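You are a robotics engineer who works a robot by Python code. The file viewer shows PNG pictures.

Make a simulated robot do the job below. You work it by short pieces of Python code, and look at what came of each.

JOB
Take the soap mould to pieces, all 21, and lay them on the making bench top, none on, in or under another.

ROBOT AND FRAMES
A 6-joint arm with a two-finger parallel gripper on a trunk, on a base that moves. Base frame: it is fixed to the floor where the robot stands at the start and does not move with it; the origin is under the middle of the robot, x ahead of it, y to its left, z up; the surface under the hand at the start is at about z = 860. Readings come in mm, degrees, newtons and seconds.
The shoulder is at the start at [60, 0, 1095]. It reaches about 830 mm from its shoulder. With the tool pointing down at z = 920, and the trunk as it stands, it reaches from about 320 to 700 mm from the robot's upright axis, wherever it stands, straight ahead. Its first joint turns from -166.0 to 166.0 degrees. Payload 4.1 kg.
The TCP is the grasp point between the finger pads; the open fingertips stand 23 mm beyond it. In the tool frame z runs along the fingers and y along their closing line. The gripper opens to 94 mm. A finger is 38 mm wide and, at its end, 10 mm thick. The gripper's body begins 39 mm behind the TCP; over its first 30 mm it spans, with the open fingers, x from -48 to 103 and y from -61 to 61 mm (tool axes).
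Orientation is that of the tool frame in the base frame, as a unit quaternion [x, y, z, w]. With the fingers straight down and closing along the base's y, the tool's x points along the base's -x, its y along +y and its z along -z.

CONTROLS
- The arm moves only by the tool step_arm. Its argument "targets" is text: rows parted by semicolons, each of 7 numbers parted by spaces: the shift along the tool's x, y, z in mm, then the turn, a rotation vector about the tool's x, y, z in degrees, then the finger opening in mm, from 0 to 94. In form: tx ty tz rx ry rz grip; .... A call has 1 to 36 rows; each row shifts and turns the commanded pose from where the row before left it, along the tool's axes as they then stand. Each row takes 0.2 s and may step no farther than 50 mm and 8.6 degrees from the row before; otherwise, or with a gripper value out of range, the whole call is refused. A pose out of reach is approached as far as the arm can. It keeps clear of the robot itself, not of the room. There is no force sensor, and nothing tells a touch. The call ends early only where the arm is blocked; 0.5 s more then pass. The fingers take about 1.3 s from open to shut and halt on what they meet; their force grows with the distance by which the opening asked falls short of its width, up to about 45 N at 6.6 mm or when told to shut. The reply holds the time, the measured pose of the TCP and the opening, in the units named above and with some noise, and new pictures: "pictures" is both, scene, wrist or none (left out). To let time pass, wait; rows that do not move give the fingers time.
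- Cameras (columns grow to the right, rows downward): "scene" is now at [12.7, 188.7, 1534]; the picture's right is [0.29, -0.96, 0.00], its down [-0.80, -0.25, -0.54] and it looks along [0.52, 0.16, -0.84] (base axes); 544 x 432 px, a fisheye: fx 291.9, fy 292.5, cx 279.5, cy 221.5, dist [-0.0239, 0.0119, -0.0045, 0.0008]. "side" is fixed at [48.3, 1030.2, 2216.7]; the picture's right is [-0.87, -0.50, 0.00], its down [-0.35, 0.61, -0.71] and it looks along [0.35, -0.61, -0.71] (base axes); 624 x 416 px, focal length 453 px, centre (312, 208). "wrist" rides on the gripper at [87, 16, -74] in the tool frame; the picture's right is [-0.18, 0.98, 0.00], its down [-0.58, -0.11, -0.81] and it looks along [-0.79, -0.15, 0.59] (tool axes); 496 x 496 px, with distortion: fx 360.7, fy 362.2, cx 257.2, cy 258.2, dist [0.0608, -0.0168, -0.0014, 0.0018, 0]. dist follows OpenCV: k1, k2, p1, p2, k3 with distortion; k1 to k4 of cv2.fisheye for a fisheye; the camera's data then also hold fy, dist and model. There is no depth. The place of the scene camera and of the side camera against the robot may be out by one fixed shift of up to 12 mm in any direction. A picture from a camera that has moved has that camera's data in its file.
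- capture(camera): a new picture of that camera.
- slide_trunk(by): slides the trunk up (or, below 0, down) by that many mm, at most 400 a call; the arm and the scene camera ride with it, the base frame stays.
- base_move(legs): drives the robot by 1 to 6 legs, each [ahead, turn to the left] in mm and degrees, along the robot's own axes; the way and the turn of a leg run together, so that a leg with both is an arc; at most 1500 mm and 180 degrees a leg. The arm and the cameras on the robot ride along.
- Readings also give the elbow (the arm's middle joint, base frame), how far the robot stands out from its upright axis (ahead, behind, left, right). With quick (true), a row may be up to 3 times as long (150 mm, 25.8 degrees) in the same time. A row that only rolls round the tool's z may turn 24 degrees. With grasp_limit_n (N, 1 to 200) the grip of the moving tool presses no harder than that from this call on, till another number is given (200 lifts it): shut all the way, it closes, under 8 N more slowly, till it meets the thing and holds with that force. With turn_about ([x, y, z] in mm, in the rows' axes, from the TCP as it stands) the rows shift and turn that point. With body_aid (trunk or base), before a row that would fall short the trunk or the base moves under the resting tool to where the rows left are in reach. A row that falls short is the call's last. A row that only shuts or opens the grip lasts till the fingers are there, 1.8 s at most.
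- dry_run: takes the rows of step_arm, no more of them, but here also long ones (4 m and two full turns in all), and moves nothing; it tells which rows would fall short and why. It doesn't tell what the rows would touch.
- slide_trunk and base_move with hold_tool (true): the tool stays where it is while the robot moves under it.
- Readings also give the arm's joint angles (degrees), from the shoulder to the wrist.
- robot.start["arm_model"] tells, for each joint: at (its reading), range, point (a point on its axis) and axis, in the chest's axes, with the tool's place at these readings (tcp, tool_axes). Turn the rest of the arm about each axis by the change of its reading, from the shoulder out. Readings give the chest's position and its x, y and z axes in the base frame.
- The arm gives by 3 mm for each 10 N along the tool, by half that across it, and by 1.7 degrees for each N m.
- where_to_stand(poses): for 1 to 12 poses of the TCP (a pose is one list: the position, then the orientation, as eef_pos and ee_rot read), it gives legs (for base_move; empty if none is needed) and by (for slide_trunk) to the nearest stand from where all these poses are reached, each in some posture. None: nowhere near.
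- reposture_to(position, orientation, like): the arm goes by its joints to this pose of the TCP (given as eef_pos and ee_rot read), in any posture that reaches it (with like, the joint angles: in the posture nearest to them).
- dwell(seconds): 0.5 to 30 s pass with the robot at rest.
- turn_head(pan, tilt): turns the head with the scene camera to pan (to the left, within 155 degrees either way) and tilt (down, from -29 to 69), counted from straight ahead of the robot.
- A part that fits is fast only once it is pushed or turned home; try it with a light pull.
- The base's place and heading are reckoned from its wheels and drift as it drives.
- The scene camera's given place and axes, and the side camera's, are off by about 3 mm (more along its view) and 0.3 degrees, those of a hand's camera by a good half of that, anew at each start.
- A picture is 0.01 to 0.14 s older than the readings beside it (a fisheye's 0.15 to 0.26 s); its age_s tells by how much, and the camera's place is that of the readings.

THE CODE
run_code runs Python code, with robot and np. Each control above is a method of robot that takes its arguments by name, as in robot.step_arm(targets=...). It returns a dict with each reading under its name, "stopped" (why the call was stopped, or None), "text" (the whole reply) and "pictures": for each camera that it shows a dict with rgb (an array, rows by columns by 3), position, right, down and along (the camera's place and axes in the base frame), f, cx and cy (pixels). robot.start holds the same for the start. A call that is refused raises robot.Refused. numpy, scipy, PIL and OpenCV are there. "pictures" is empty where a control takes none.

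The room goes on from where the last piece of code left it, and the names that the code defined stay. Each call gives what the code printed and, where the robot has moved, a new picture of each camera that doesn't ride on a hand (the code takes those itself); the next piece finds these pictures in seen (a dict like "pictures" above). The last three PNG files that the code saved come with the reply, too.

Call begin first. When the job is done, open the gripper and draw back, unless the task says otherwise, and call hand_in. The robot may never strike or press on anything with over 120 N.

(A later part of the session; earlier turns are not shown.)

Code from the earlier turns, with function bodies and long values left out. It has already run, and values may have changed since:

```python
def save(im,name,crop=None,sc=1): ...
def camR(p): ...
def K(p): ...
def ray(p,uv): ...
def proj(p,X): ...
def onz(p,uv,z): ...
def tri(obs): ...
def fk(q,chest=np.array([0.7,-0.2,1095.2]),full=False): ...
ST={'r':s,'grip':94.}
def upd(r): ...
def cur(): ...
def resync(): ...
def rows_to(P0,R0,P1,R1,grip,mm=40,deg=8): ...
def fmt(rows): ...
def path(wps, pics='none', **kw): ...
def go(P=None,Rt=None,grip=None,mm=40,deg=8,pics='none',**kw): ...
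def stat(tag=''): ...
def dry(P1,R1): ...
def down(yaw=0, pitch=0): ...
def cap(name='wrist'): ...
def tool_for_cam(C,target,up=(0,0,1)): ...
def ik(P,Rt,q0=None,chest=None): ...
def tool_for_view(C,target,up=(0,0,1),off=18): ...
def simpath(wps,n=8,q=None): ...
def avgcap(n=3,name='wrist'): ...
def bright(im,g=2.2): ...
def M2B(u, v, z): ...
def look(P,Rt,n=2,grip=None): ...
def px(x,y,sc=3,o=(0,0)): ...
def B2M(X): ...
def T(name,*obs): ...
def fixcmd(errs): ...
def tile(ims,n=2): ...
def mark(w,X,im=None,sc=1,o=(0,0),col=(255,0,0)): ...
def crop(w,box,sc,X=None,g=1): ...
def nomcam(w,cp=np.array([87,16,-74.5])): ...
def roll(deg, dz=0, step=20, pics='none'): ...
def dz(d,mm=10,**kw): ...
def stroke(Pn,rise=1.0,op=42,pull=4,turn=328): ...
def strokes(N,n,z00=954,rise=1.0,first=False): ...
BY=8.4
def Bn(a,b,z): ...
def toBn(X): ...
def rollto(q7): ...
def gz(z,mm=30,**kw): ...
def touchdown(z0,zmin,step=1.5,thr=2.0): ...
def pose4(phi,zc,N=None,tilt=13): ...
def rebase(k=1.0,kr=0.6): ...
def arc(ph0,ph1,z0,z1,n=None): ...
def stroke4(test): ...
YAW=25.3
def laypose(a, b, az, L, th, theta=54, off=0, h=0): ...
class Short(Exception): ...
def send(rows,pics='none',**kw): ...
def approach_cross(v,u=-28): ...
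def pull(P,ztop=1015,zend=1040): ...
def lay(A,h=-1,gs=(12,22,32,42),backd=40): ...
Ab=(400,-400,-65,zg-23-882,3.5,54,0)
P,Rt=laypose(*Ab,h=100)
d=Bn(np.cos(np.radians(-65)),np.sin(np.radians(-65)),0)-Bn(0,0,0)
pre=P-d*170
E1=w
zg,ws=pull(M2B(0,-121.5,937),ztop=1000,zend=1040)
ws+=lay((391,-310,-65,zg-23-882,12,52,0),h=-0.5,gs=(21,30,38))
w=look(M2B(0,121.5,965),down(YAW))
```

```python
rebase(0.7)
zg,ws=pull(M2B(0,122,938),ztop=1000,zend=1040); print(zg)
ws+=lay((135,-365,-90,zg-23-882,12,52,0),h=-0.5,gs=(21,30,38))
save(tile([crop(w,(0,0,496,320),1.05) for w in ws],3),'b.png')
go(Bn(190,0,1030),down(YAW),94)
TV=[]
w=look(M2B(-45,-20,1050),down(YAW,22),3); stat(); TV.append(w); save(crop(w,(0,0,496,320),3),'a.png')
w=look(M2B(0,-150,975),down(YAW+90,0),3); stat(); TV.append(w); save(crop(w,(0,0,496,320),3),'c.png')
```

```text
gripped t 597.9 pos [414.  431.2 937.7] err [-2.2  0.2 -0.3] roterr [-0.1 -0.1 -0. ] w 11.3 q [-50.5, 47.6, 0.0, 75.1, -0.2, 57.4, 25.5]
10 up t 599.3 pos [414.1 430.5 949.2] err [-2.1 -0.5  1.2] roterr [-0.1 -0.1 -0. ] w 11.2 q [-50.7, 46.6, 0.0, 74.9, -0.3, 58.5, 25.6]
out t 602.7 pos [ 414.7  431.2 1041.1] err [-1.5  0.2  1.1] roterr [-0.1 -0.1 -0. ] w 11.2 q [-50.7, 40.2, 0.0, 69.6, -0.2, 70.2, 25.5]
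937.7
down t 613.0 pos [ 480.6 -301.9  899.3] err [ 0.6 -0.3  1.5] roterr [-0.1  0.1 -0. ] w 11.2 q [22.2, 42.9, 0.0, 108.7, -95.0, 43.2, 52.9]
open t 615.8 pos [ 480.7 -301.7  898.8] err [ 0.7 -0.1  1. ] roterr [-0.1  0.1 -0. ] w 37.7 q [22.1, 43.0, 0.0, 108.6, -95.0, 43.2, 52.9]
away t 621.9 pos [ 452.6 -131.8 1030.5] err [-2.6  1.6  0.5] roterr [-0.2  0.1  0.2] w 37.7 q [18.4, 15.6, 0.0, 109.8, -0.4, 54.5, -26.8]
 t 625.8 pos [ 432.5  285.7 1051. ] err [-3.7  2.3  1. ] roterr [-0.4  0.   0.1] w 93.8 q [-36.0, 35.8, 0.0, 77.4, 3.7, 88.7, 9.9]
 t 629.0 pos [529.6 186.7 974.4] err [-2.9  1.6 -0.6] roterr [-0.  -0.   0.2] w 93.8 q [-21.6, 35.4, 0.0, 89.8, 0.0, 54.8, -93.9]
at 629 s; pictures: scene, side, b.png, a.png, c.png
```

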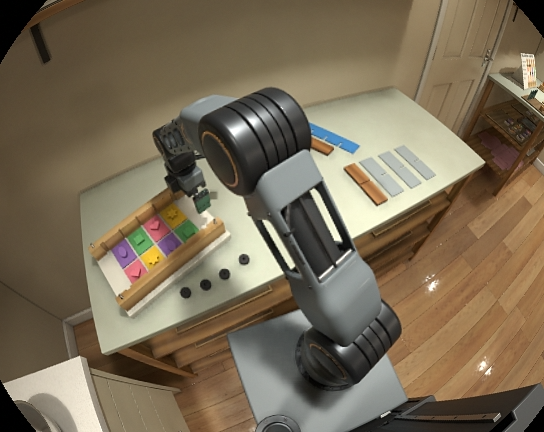

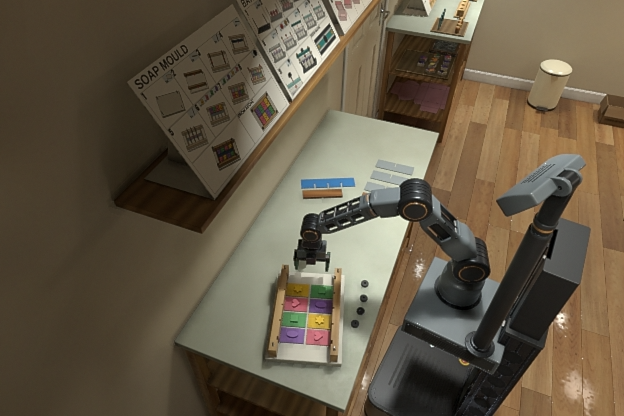

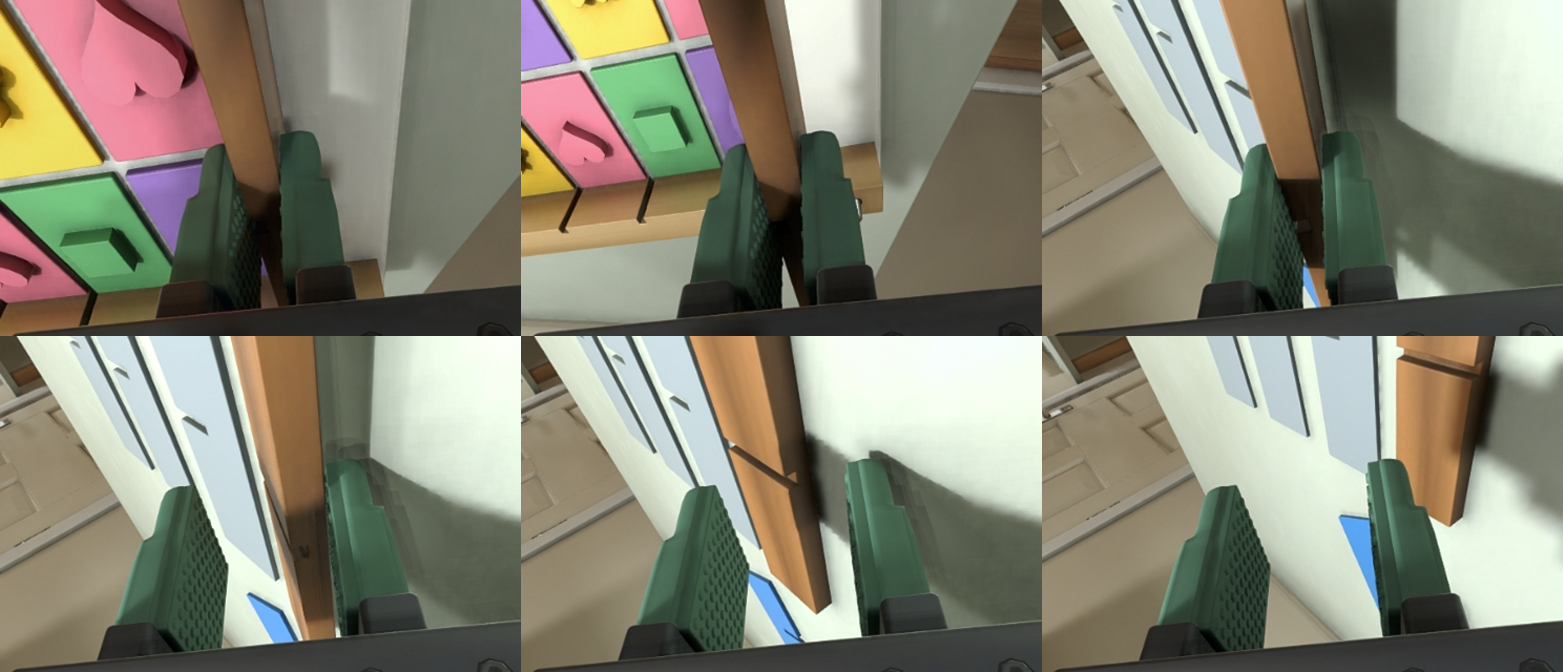

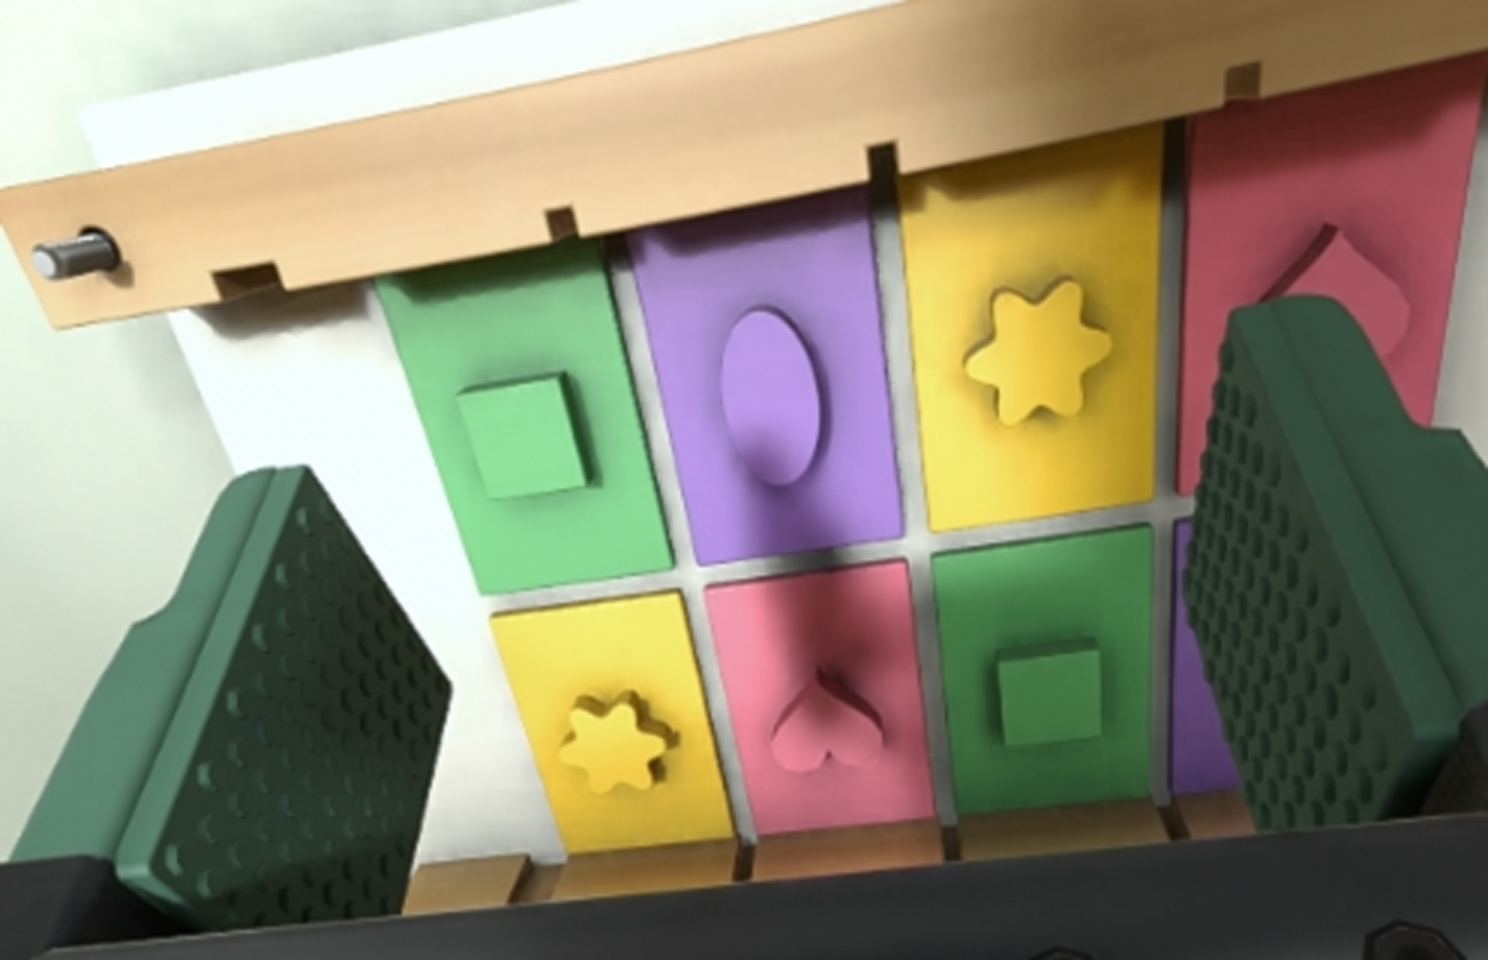

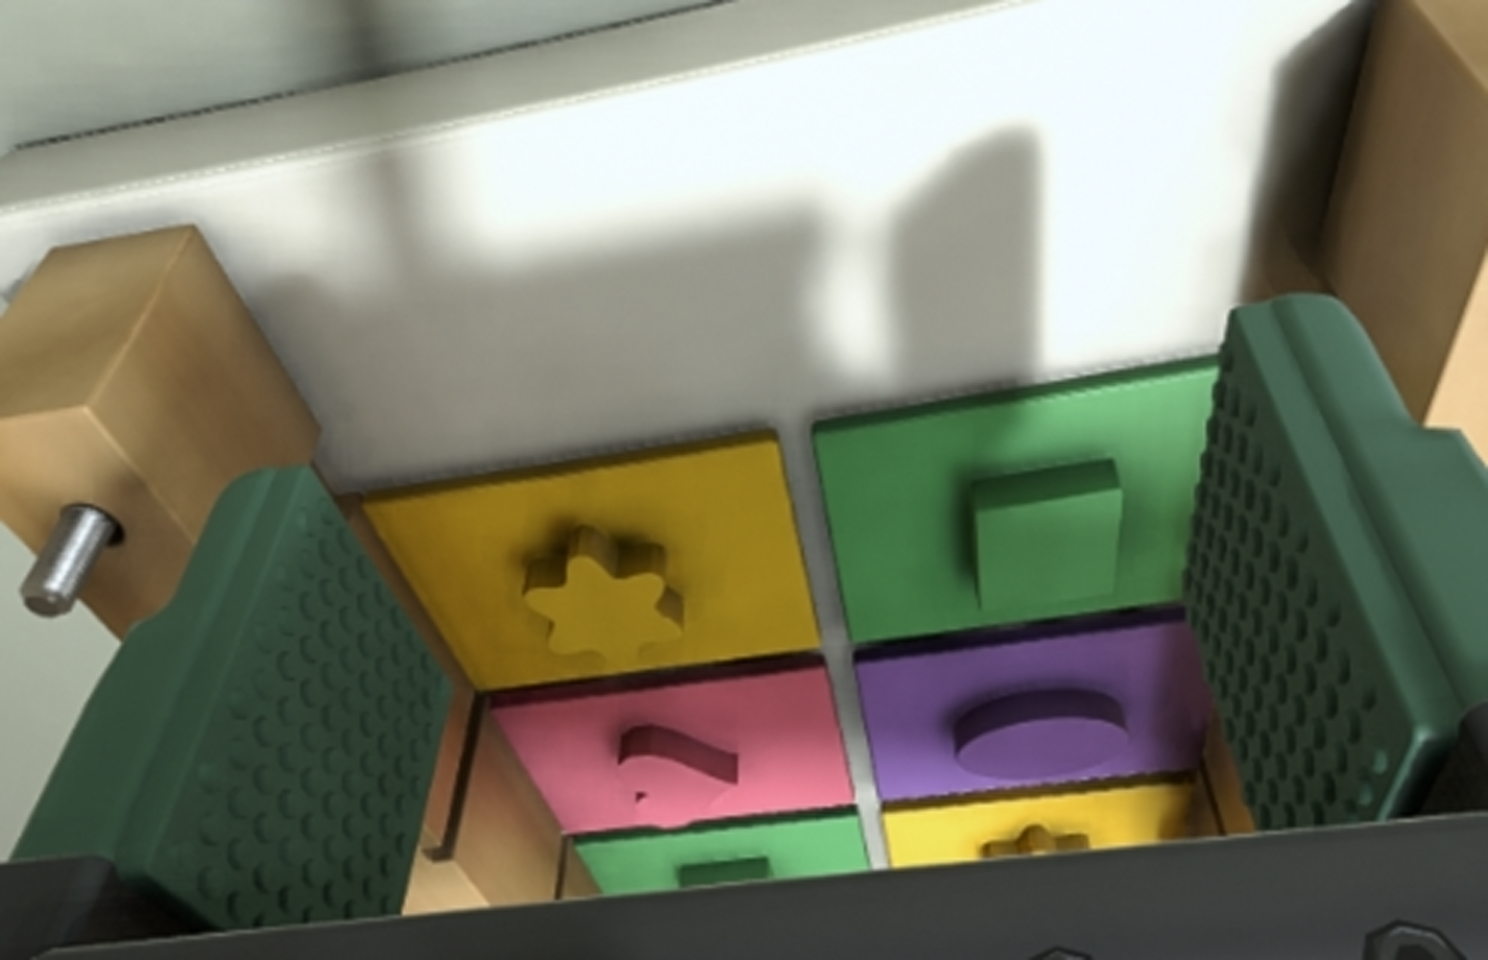

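```python
V=[TV[0],TV[1],E1]
T('relief top corner near-right',(0,458,394),(1,1121,488))
T('relief top corner far-right',(0,490,499),(1,976,510),(2,903,43))
T('relief top corner far-left',(0,586,487),(1,980,610))
T('relief top corner near-left',(0,562,377),(1,1115,593))
T('green tile top inner right',(0,481,595),(1,815,436),(2,815,252))
T('green tile top inner left',(0,670,568),(1,856,648),(2,1209,175))
T('yellow tile top inner right',(0,492,618),(1,776,442),(2,824,297))
T('yellow tile top inner left',(0,680,595),(1,820,648),(2,1200,224))
for x,y in [(1117,459),(972,481)]:
    for z in (884,885,886): print(z,B2M(onz(V[1],px(x,y),z)))
T('stud FR top',(1,45,603),(1,45,603)) if 0 else None
print(B2M(onz(V[1],px(45,603),943)),B2M(onz(V[0],px(44,262),943)))
```

```text
relief top corner near-right [462.1 204.9 897.4] [ -55.1 -102.1  897.4] [[0.7, 1.1], [1.6, -0.6]]
relief top corner far-right [483.9 216.  897.3] [ -30.7 -101.3  897.3] [[2.0, 0.5], [1.9, 0.3], [-3.9, 2.1]]
relief top corner far-left [474.1 237.4 898.2] [-30.4 -77.8 898.2] [[0.4, 0.9], [1.0, -0.5]]
relief top corner near-left [451.  227.5 897.6] [-55.6 -76.8 897.6] [[0.4, 0.6], [0.8, -0.3]]
green tile top inner right [514.  214.7 888.3] [  -4.1 -115.3  888.3] [[1.7, 0.2], [1.6, 0.1], [-2.9, 2.0]]
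green tile top inner left [490.6 261.5 890.7] [ -5.2 -63.1 890.7] [[1.3, 0.4], [1.6, 0.0], [-3.0, 2.0]]
yellow tile top inner right [520.2 218.1 887.6] [   3.  -114.9  887.6] [[1.5, 0.3], [1.5, -0.0], [-2.5, 1.6]]
yellow tile top inner left [497.5 265.3 888.8] [  2.7 -62.6 888.8] [[1.1, -0.1], [1.4, -0.2], [-2.4, 2.8]]
884 [-56.4 -97.  884. ]
885 [-56.1 -97.8 885. ]
886 [-55.9 -98.7 886. ]
884 [-30.3 -97.1 884. ]
885 [-30.2 -97.9 885. ]
886 [-30.1 -98.7 886. ]
[  97.5 -147.5  943. ] [ -96.1 -152.4  943. ]
at 629 s; pictures: none, as the robot has not moved
```

```python
gz(1010); rebase(0.8)
go(M2B(93.4,0,1010),down(YAW+90),46); rebase(0.6)
w=look(M2B(93.4,0,965),down(YAW+90)); stat()
save(crop(w,(0,0,496,320),3,[M2B(u,v,927) for v in (-19,0,19,58,100) for u in (81.4,105.4)]),'a.png')
```

```text
t 633.9 pos [553.6 361.5 965. ] err [0.8 0.8 0. ] roterr [-0.1  0.2  0.1] w 45.9 q [-36.2, 57.3, 0.0, 52.1, 0.0, 70.8, -79.1]
at 634 s; pictures: scene, side, a.png
```

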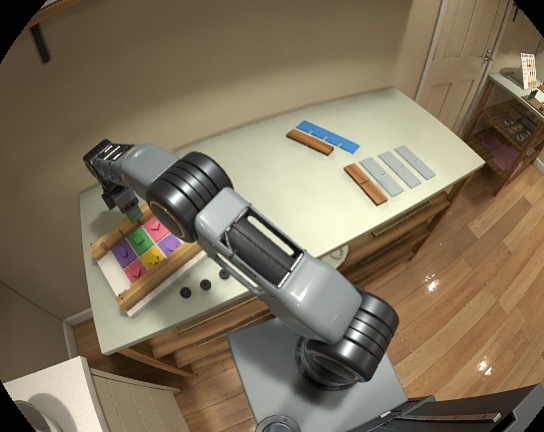

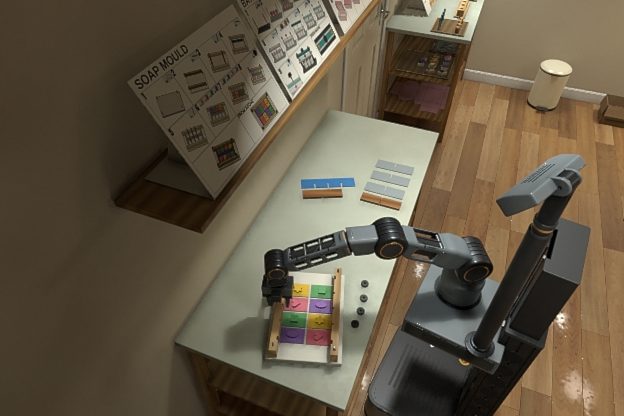

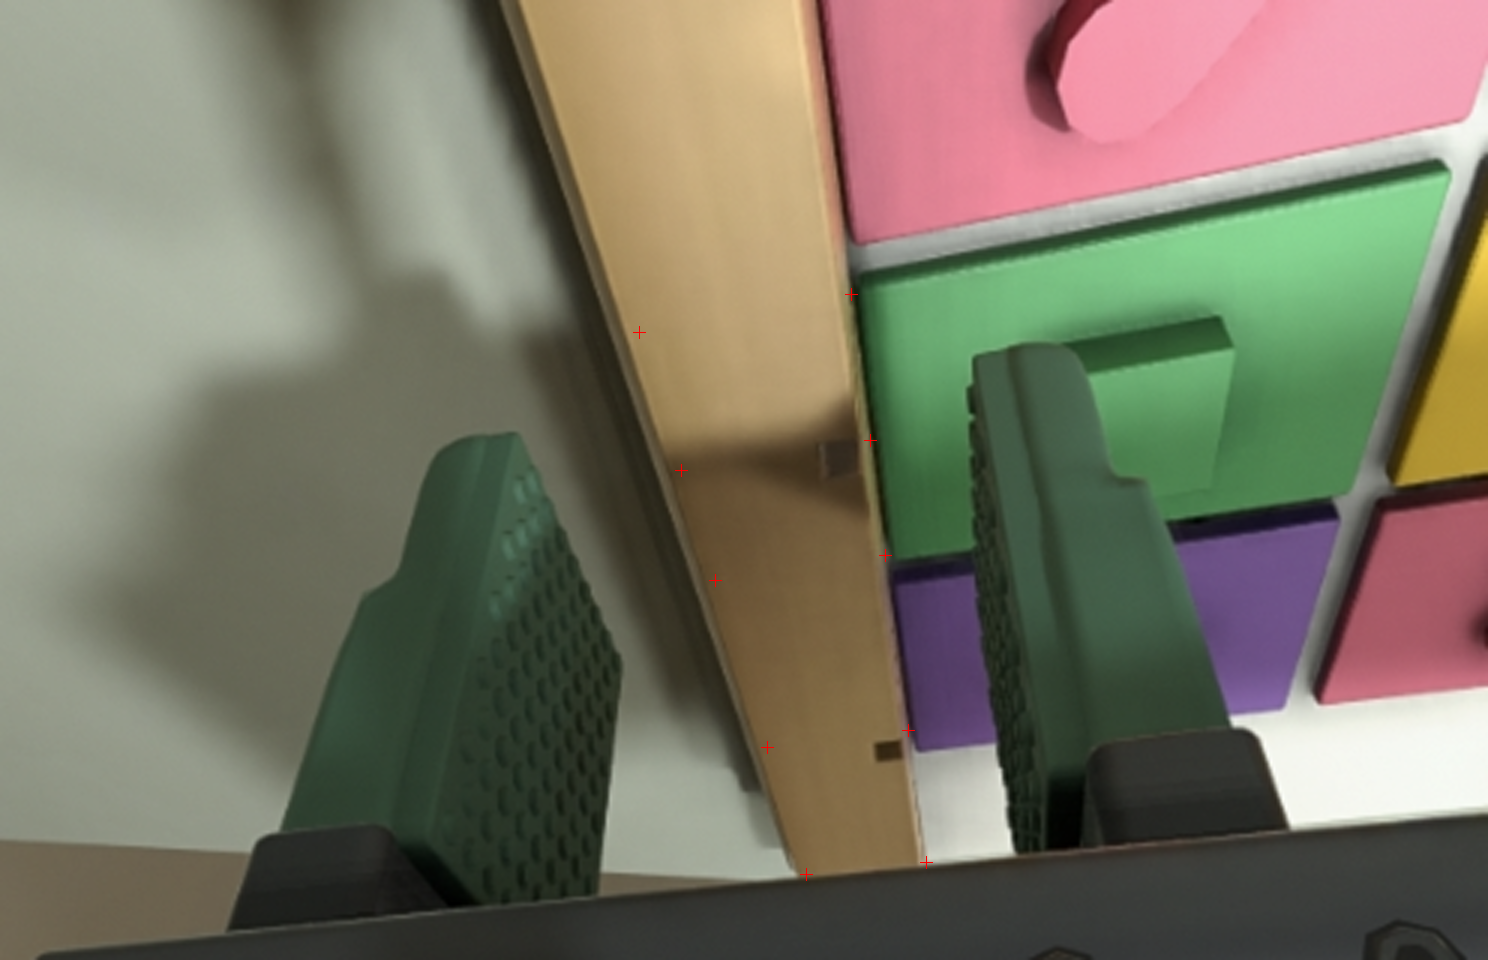

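```python
go(M2B(93.6,2,926),mm=8); upd(robot.dwell(seconds=0.5)); stat()
go(grip=0,grasp_limit_n=42); stat('gripped'); zg=ST['r']['eef_pos'][2]; ws=[cap()]; sd=[cap('side')]
for d in (5,5,10,15):
    dz(d,mm=2.5); stat()
    if ST['cmd'][0][2]-ST['r']['eef_pos'][2]>5: print('stuck?'); break
ws.append(cap()); sd.append(cap('side'))
save(tile([crop(w,(0,0,496,320),1.5) for w in ws]),'a.png')
save(tile([crop(w,(240,245,370,385),5) for w in sd]),'b.png')
```

```text
t 635.8 pos [552.  362.6 927.4] err [-0.1  0.1  1.4] roterr [-0.1  0.2  0.1] w 45.9 q [-36.4, 60.3, 0.0, 53.2, 0.0, 66.7, -79.0]
gripped t 637.0 pos [552.1 362.9 927.3] err [-0.   0.4  1.3] roterr [-0.2  0.1  0. ] w 24.0 q [-36.4, 60.4, 0.0, 53.1, -0.1, 66.6, -78.9]
 t 637.7 pos [553.  362.2 932.2] err [ 0.9 -0.3  1.2] roterr [-0.1  0.1  0.1] w 24.0 q [-36.4, 60.0, 0.0, 53.0, 0.0, 67.2, -79.0]
 t 638.6 pos [553.3 362.6 937.9] err [1.2 0.1 1.9] roterr [-0.1  0.1  0.1] w 24.0 q [-36.3, 59.5, 0.0, 52.9, -0.1, 67.8, -79.0]
 t 639.8 pos [553.8 362.6 948. ] err [1.7 0.1 2. ] roterr [-0.1  0.1  0.1] w 24.0 q [-36.3, 58.8, 0.0, 52.4, -0.1, 69.1, -79.0]
 t 641.2 pos [551.9 362.1 962. ] err [-0.2 -0.4  1. ] roterr [-0.1  0.2  0.1] w 24.0 q [-36.4, 57.7, 0.0, 51.8, -0.1, 70.7, -79.0]
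at 641 s; pictures: scene, side, a.png, b.png
```

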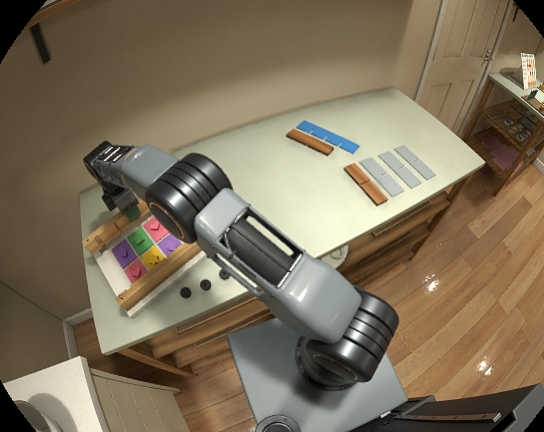

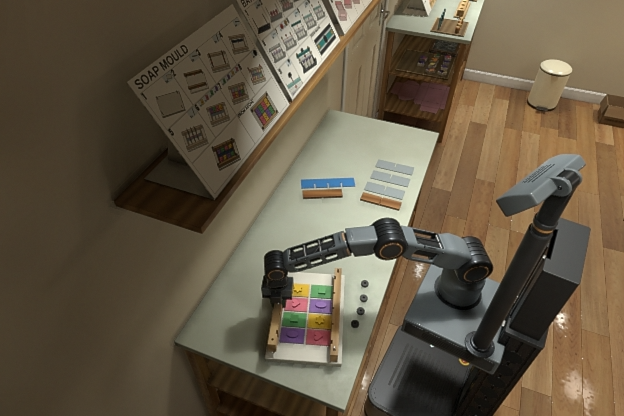

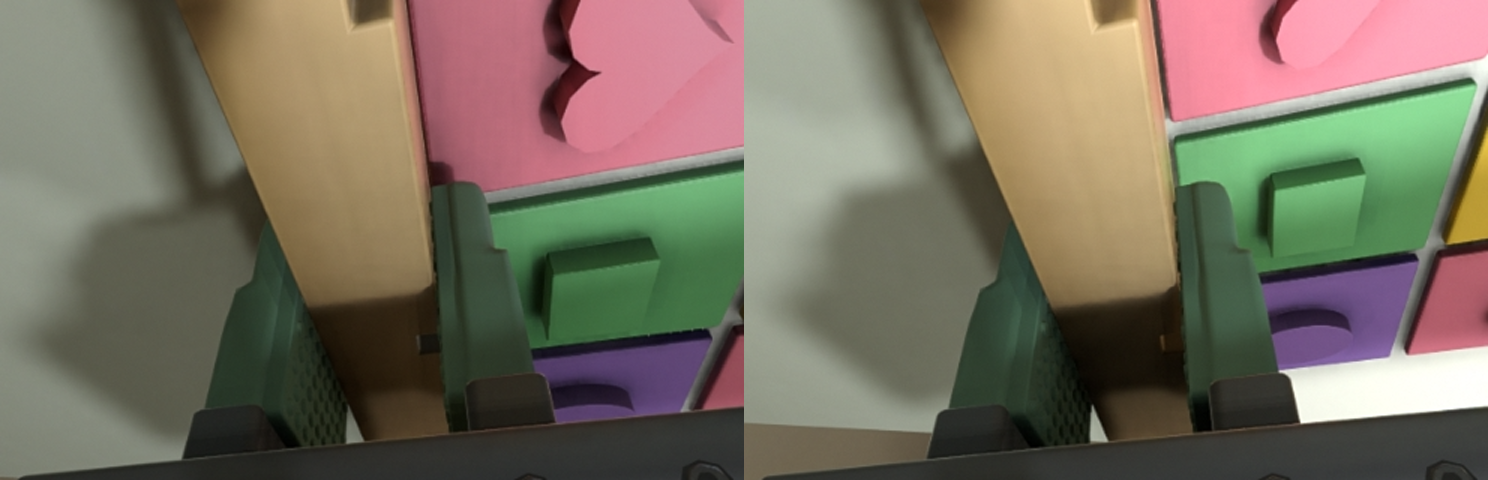

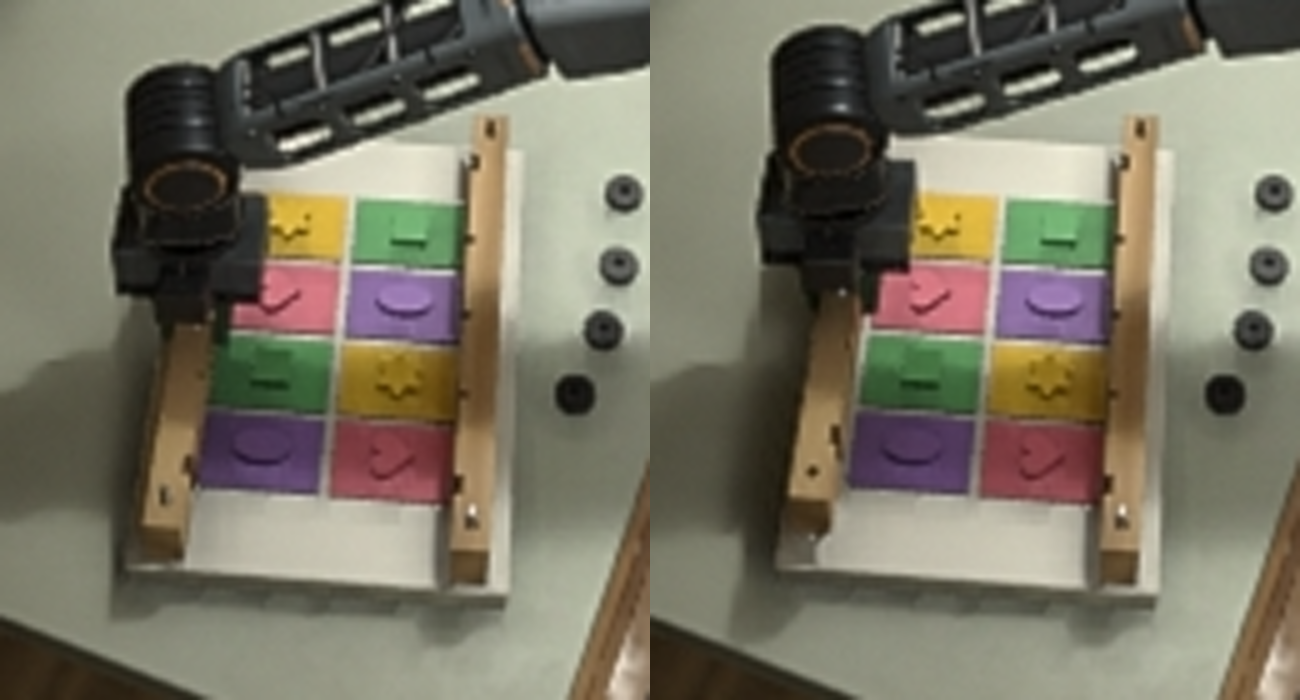

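```python
gz(998,mm=3); gz(1015,mm=10); stat(); ws=[cap()]
go(Bn(340,100,1015),down(BY+90),mm=25); go(Bn(368,-48,1015),mm=25); stat()
gz(930,mm=15)
touchdown(908,899); ws.append(cap())
go(grip=44); stat(); gz(1015); ws.append(cap())
go(M2B(-93.4,0,1015),down(YAW+90),46); rebase(0.6)
w=look(M2B(-93.4,0,965),down(YAW+90)); stat()
save(tile([crop(w_,(0,0,496,320),1.05) for w_ in ws],3),'b.png')
save(crop(w,(0,0,496,320),2,[M2B(-u,v,927) for v in (-19,0,19,58,100) for u in (81.4,105.4)]),'a.png')
```

```text
t 645.0 pos [ 553.9  362.5 1016.5] err [ 1.8 -0.   1.5] roterr [-0.1  0.1  0.1] w 24.0 q [-36.3, 54.9, 0.0, 47.9, -0.1, 77.5, -79.0]
 t 649.0 pos [ 669.3    5.5 1016.7] err [-0.8 -0.8  1.7] roterr [-0.1 -0.1  0.2] w 24.0 q [-0.5, 53.8, 0.0, 49.8, 0.0, 76.2, -98.1]
touch [(908, 910.0), (906.5, 910.5), (905.0, 906.3), (903.5, 904.9), (902.0, 903.4), (900.5, 901.4), (899.0, 901.5)]
 t 656.8 pos [672.5   5.  903.6] err [ 1.2 -1.2  2.6] roterr [-0.  -0.1  0.1] w 43.7 q [-0.6, 62.1, 0.0, 54.1, -0.1, 63.7, -98.0]
 t 662.3 pos [384.1 282.4 967.3] err [0.2 1.6 2.3] roterr [ 0.4 -0.1  0. ] w 45.9 q [-40.9, 24.3, 0.0, 109.7, 0.2, 45.8, -74.5]
at 662 s; pictures: scene, side, b.png, a.png
```

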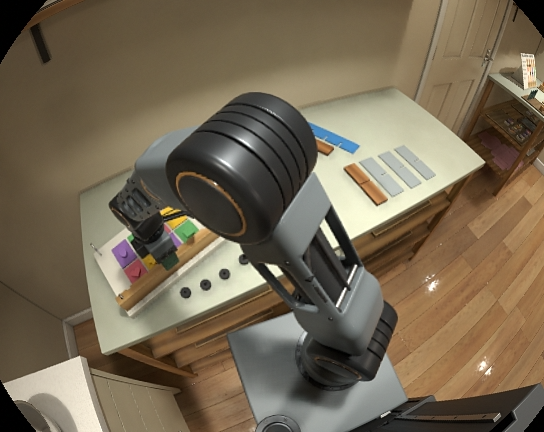

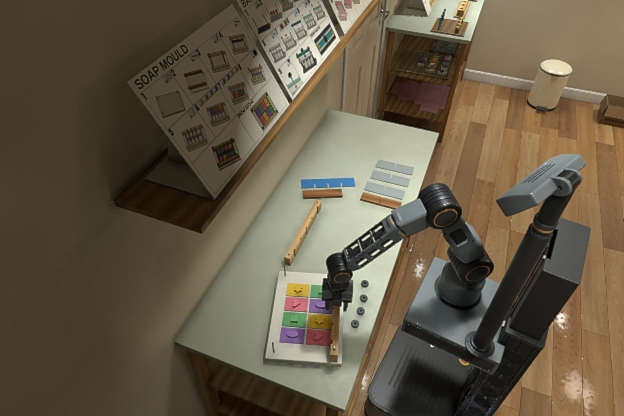

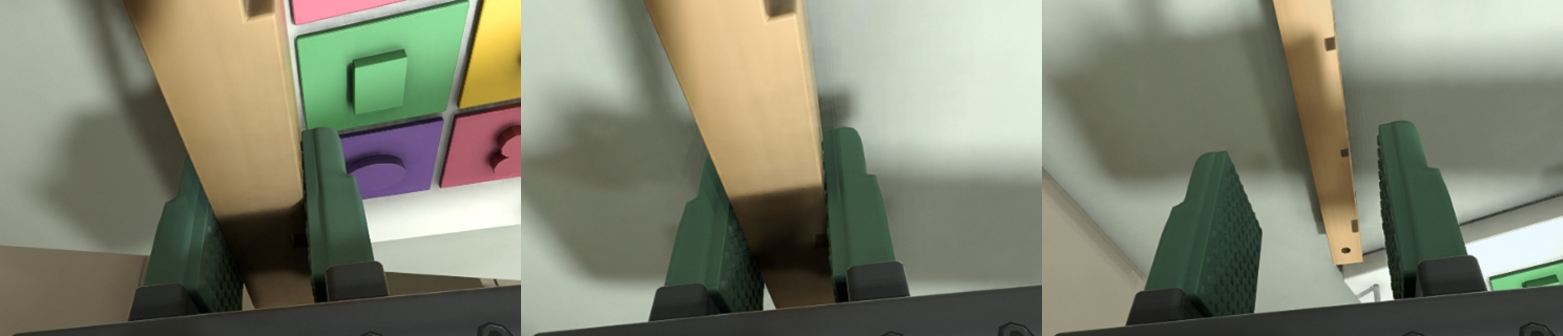

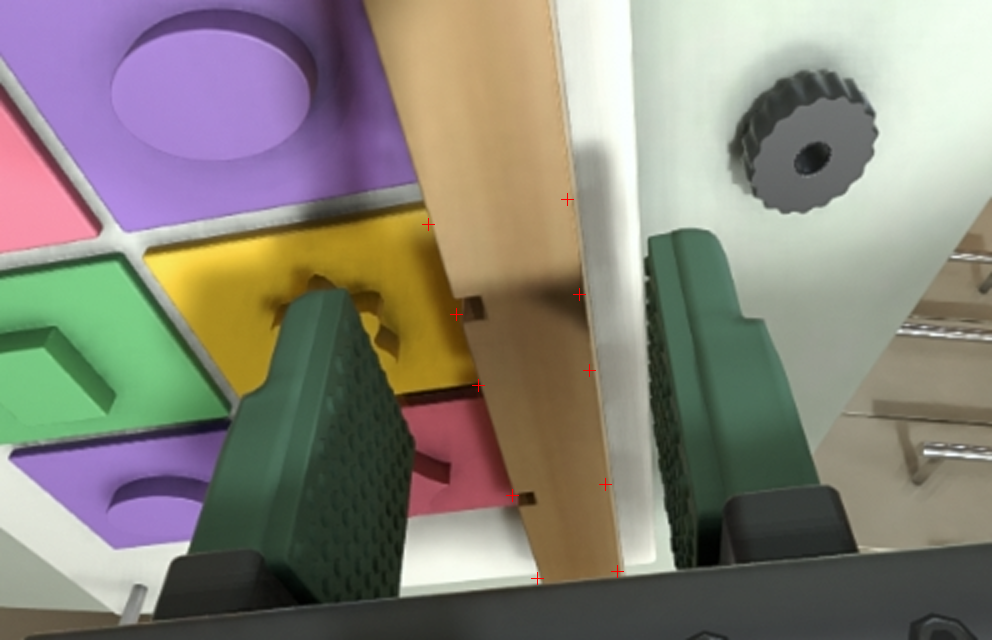

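```python
rebase(0.7)
go(M2B(-94.8,0,926),mm=8); upd(robot.dwell(seconds=0.5)); stat()
go(grip=0); stat('gripped'); zg=ST['r']['eef_pos'][2]; ws=[cap()]
for d in (5,5,10,15):
    dz(d,mm=2.5); stat()
    if ST['cmd'][0][2]-ST['r']['eef_pos'][2]>5: raise Short('stuck')
gz(998,mm=3); gz(1015,mm=10); stat(); ws.append(cap()); sd=cap('side')
save(tile([crop(w,(0,0,496,320),1.5) for w in ws]),'a.png')
save(crop(sd,(240,225,390,385),5),'b.png')
```

```text
t 664.9 pos [381.3 278.5 925.4] err [-1.3 -1.7 -0.6] roterr [ 0.1 -0.   0. ] w 45.9 q [-40.9, 28.8, 0.0, 111.5, 0.2, 39.5, -74.6]
gripped t 665.8 pos [384.3 280.1 925.8] err [ 1.7 -0.1 -0.2] roterr [-0.  -0.1  0.1] w 23.8 q [-40.9, 28.9, 0.0, 111.1, 0.2, 39.6, -74.7]
 t 666.5 pos [383.4 281.6 928.3] err [ 0.8  1.4 -2.7] roterr [0.1 0.1 0.1] w 23.8 q [-40.9, 28.5, 0.0, 111.1, 0.3, 40.1, -74.7]
 t 667.1 pos [383.6 280.2 935.3] err [ 1.  -0.  -0.7] roterr [ 0.1 -0.3  0.1] w 23.8 q [-40.9, 27.7, 0.0, 111.2, 0.2, 40.7, -74.6]
 t 668.2 pos [383.7 280.5 943.7] err [ 1.1  0.3 -2.3] roterr [ 0.  -0.2  0. ] w 23.8 q [-40.9, 26.6, 0.0, 110.9, 0.1, 42.0, -74.5]
 t 669.7 pos [383.5 280.2 959.5] err [ 0.9 -0.  -1.5] roterr [ 0.4 -0.3  0. ] w 23.8 q [-40.9, 24.5, 0.0, 110.8, 0.1, 44.0, -74.5]
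 t 673.4 pos [ 380.9  279.4 1013.2] err [-1.7 -0.8 -1.8] roterr [ 0.2 -0.1  0. ] w 23.8 q [-40.9, 18.9, 0.0, 108.4, 0.2, 52.5, -74.5]
at 673 s; pictures: scene, side, a.png, b.png
```

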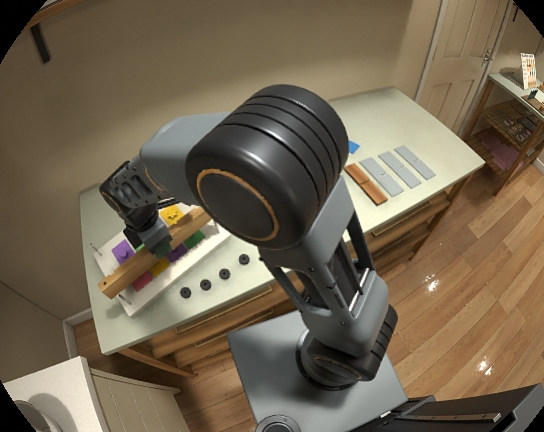

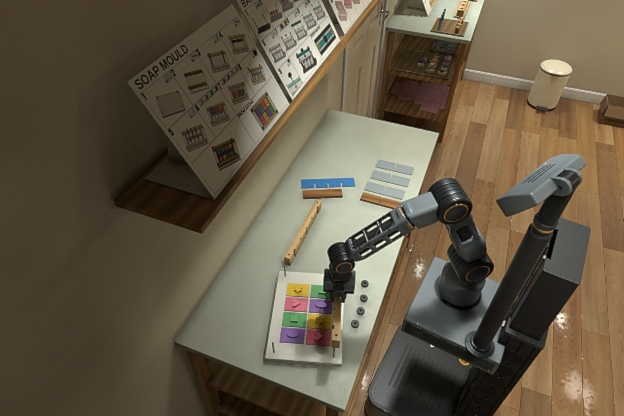

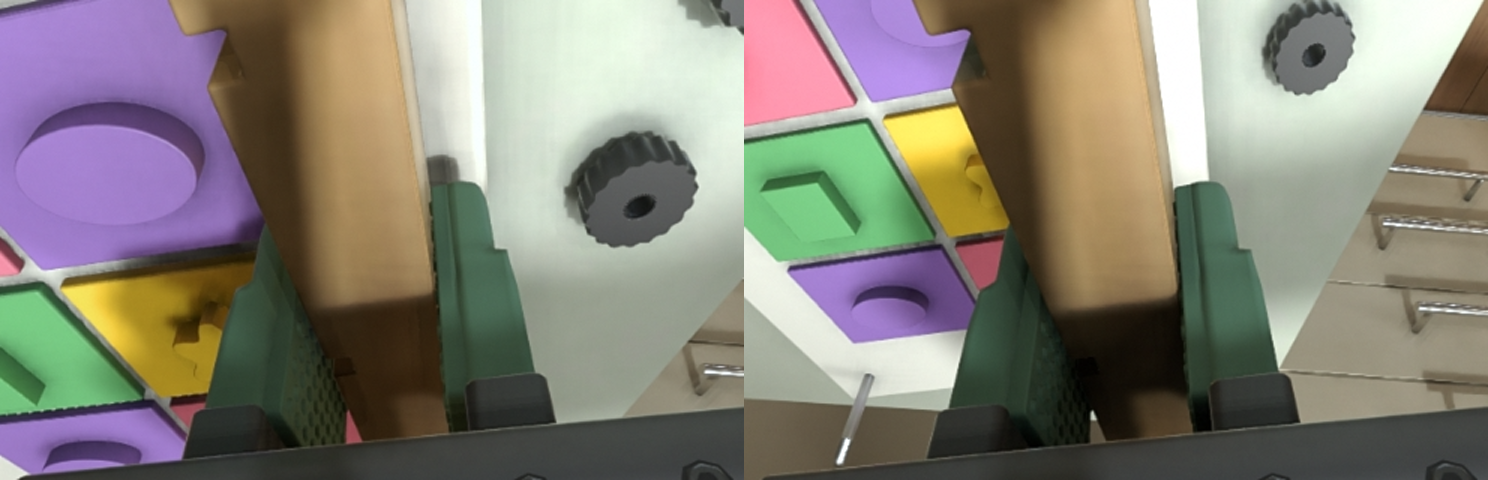

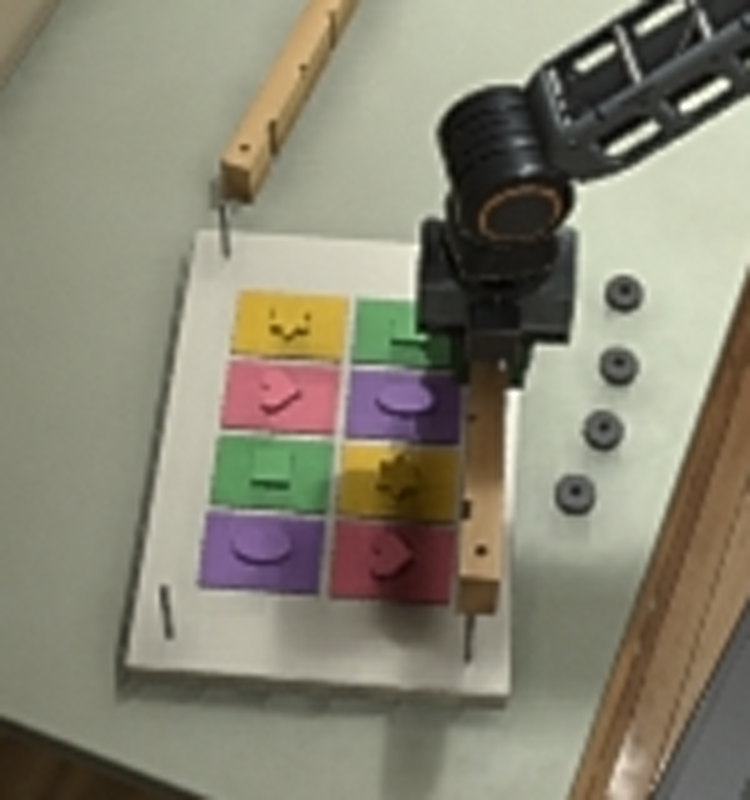

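```python
go(Bn(260,80,1015),down(BY+90),mm=25); go(Bn(303,-65,1015),mm=25); stat()
gz(930,mm=15)
touchdown(906,897); ws=[cap()]
go(grip=42); stat(); gz(1000); ws.append(cap())
save(tile([crop(w_,(0,0,496,320),1.5) for w_ in ws],2),'b.png')
go(M2B(-43,-89,1000),down(YAW),44); rebase(0.6)
w=look(M2B(-43,-89,935),down(YAW)); stat(); TA=w
def sq(u,v,z,h=12.5): return [M2B(u+i*h,v+j*h,z) for i in (-1,1) for j in (-1,1)]+[M2B(u,v,z)]
save(crop(w,(0,0,496,320),3,sq(-43,-89,897.5)),'a.png')
```

```text
t 677.6 pos [ 607.6  -21.3 1014.1] err [-0.6 -1.3 -0.9] roterr [-0. -0.  0.] w 23.8 q [2.1, 39.7, 0.0, 75.1, 0.0, 65.4, -100.5]
touch [(906, 905.3), (904.5, 904.8), (903.0, 903.2), (901.5, 901.6), (900.0, 899.4), (898.5, 899.2), (897.0, 899.1)]
 t 685.3 pos [606.5 -21.6 898.4] err [-0.7  0.4 -0.2] roterr [ 0.1 -0.  -0. ] w 42.1 q [2.3, 49.6, 0.0, 79.0, 0.1, 51.4, -100.7]
 t 690.9 pos [467.8 223.  934. ] err [ 0.3  1.1 -1. ] roterr [-0.2 -0.2 -0. ] w 43.8 q [-28.8, 33.2, 0.0, 101.9, -0.5, 45.0, 3.7]
at 691 s; pictures: scene, side, b.png, a.png
```

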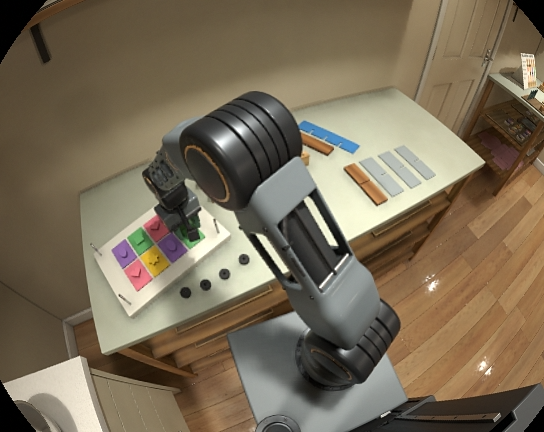

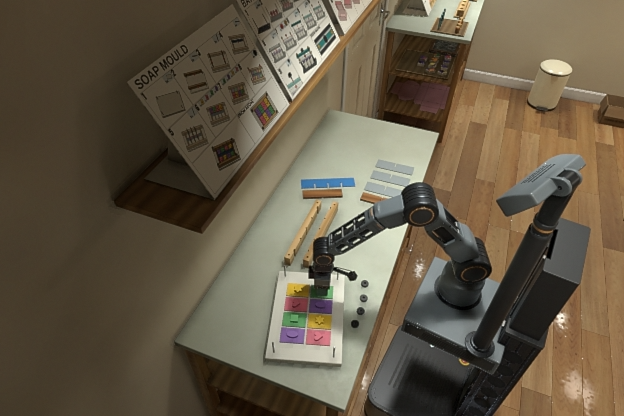

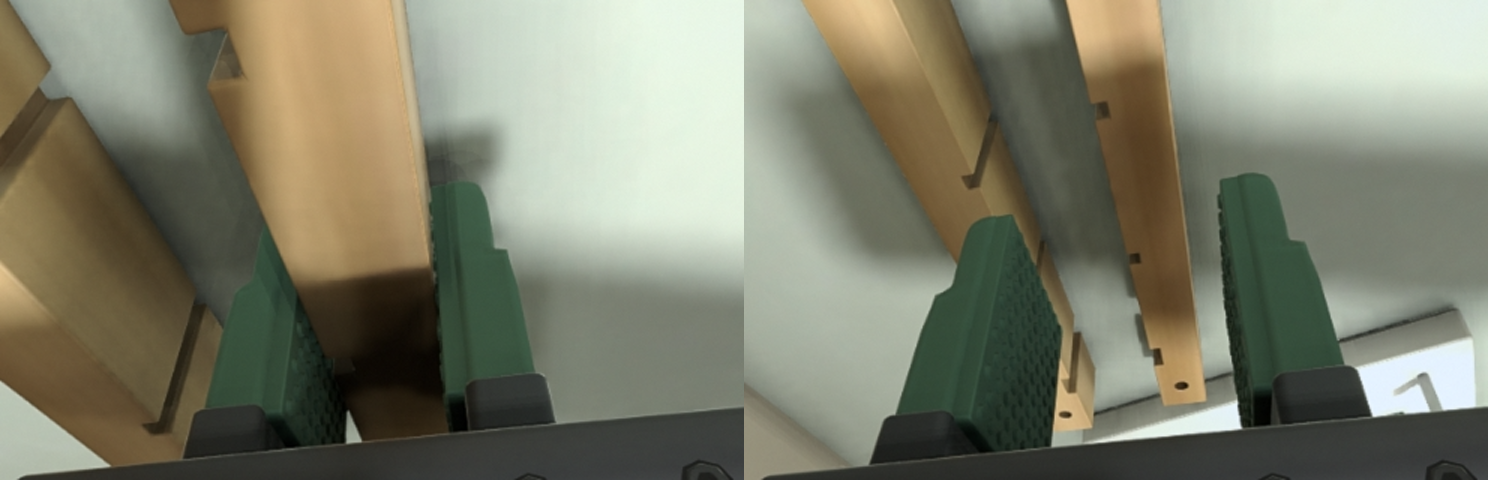

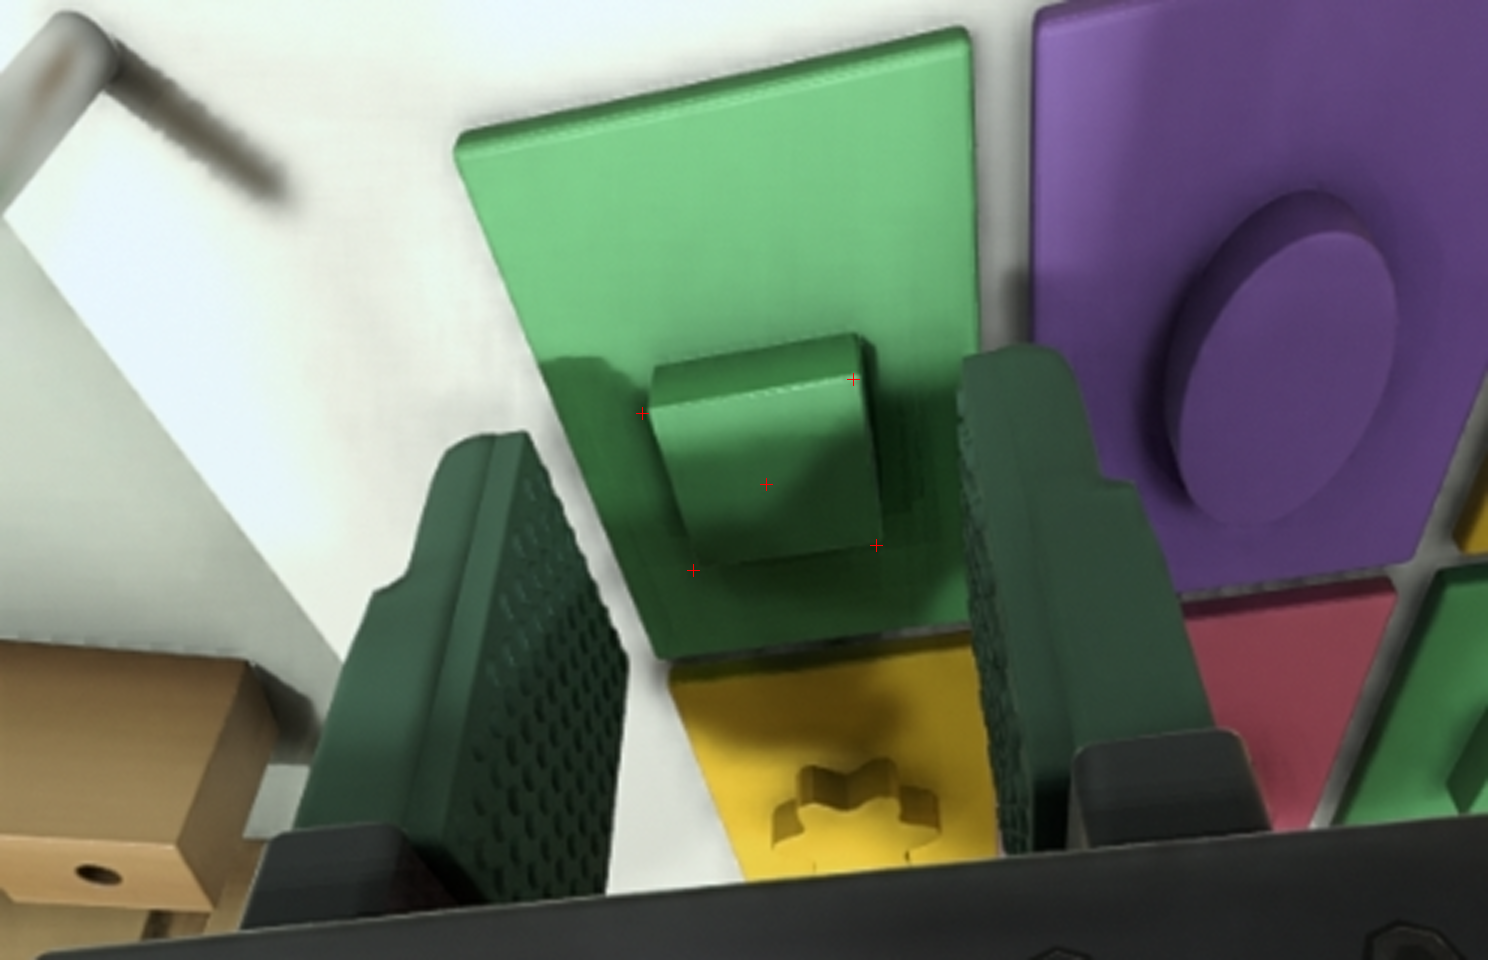

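```python
go(M2B(-43.3,-88,925),None,38,mm=8)
zt=touchdown(915,907,step=1.2); print(zt)
gz(zt+1.5,mm=3); upd(robot.dwell(seconds=0.5)); stat(); ws=[cap()]
go(grip=0,grasp_limit_n=25); stat(); ws.append(cap()); zg=ST['r']['eef_pos'][2]
dz(15,mm=3); stat(); ws.append(cap())
gz(990,mm=20); stat(); ws.append(cap())
save(tile([crop(w,(0,0,496,320),1.5) for w in ws]),'a.png')
```

```text
touch [(915, 914.4), (913.8, 913.8), (912.5999999999999, 913.8), (911.3999999999999, 914.2)]
914.2
 t 696.4 pos [466.6 221.4 915.6] err [-0.2 -0.4 -0.1] roterr [-0.1  0.1  0.2] w 37.8 q [-28.6, 35.2, 0.0, 102.3, 0.0, 42.9, 3.2]
 t 697.6 pos [466.7 221.6 915.5] err [-0.1 -0.2 -0.2] roterr [-0.1  0.1  0.2] w 24.2 q [-28.6, 35.3, 0.0, 102.2, 0.0, 42.9, 3.2]
 t 698.9 pos [466.1 220.3 931.1] err [-0.7 -1.5  0.4] roterr [-0.1  0.1  0.2] w 24.2 q [-28.6, 33.4, 0.0, 102.0, 0.0, 45.0, 3.2]
 t 700.0 pos [465.2 221.9 989.9] err [-1.6  0.1 -0.1] roterr [-0.1  0.1  0.2] w 24.2 q [-28.6, 27.1, 0.0, 100.4, 0.0, 52.9, 3.2]
at 700 s; pictures: scene, side, a.png
```

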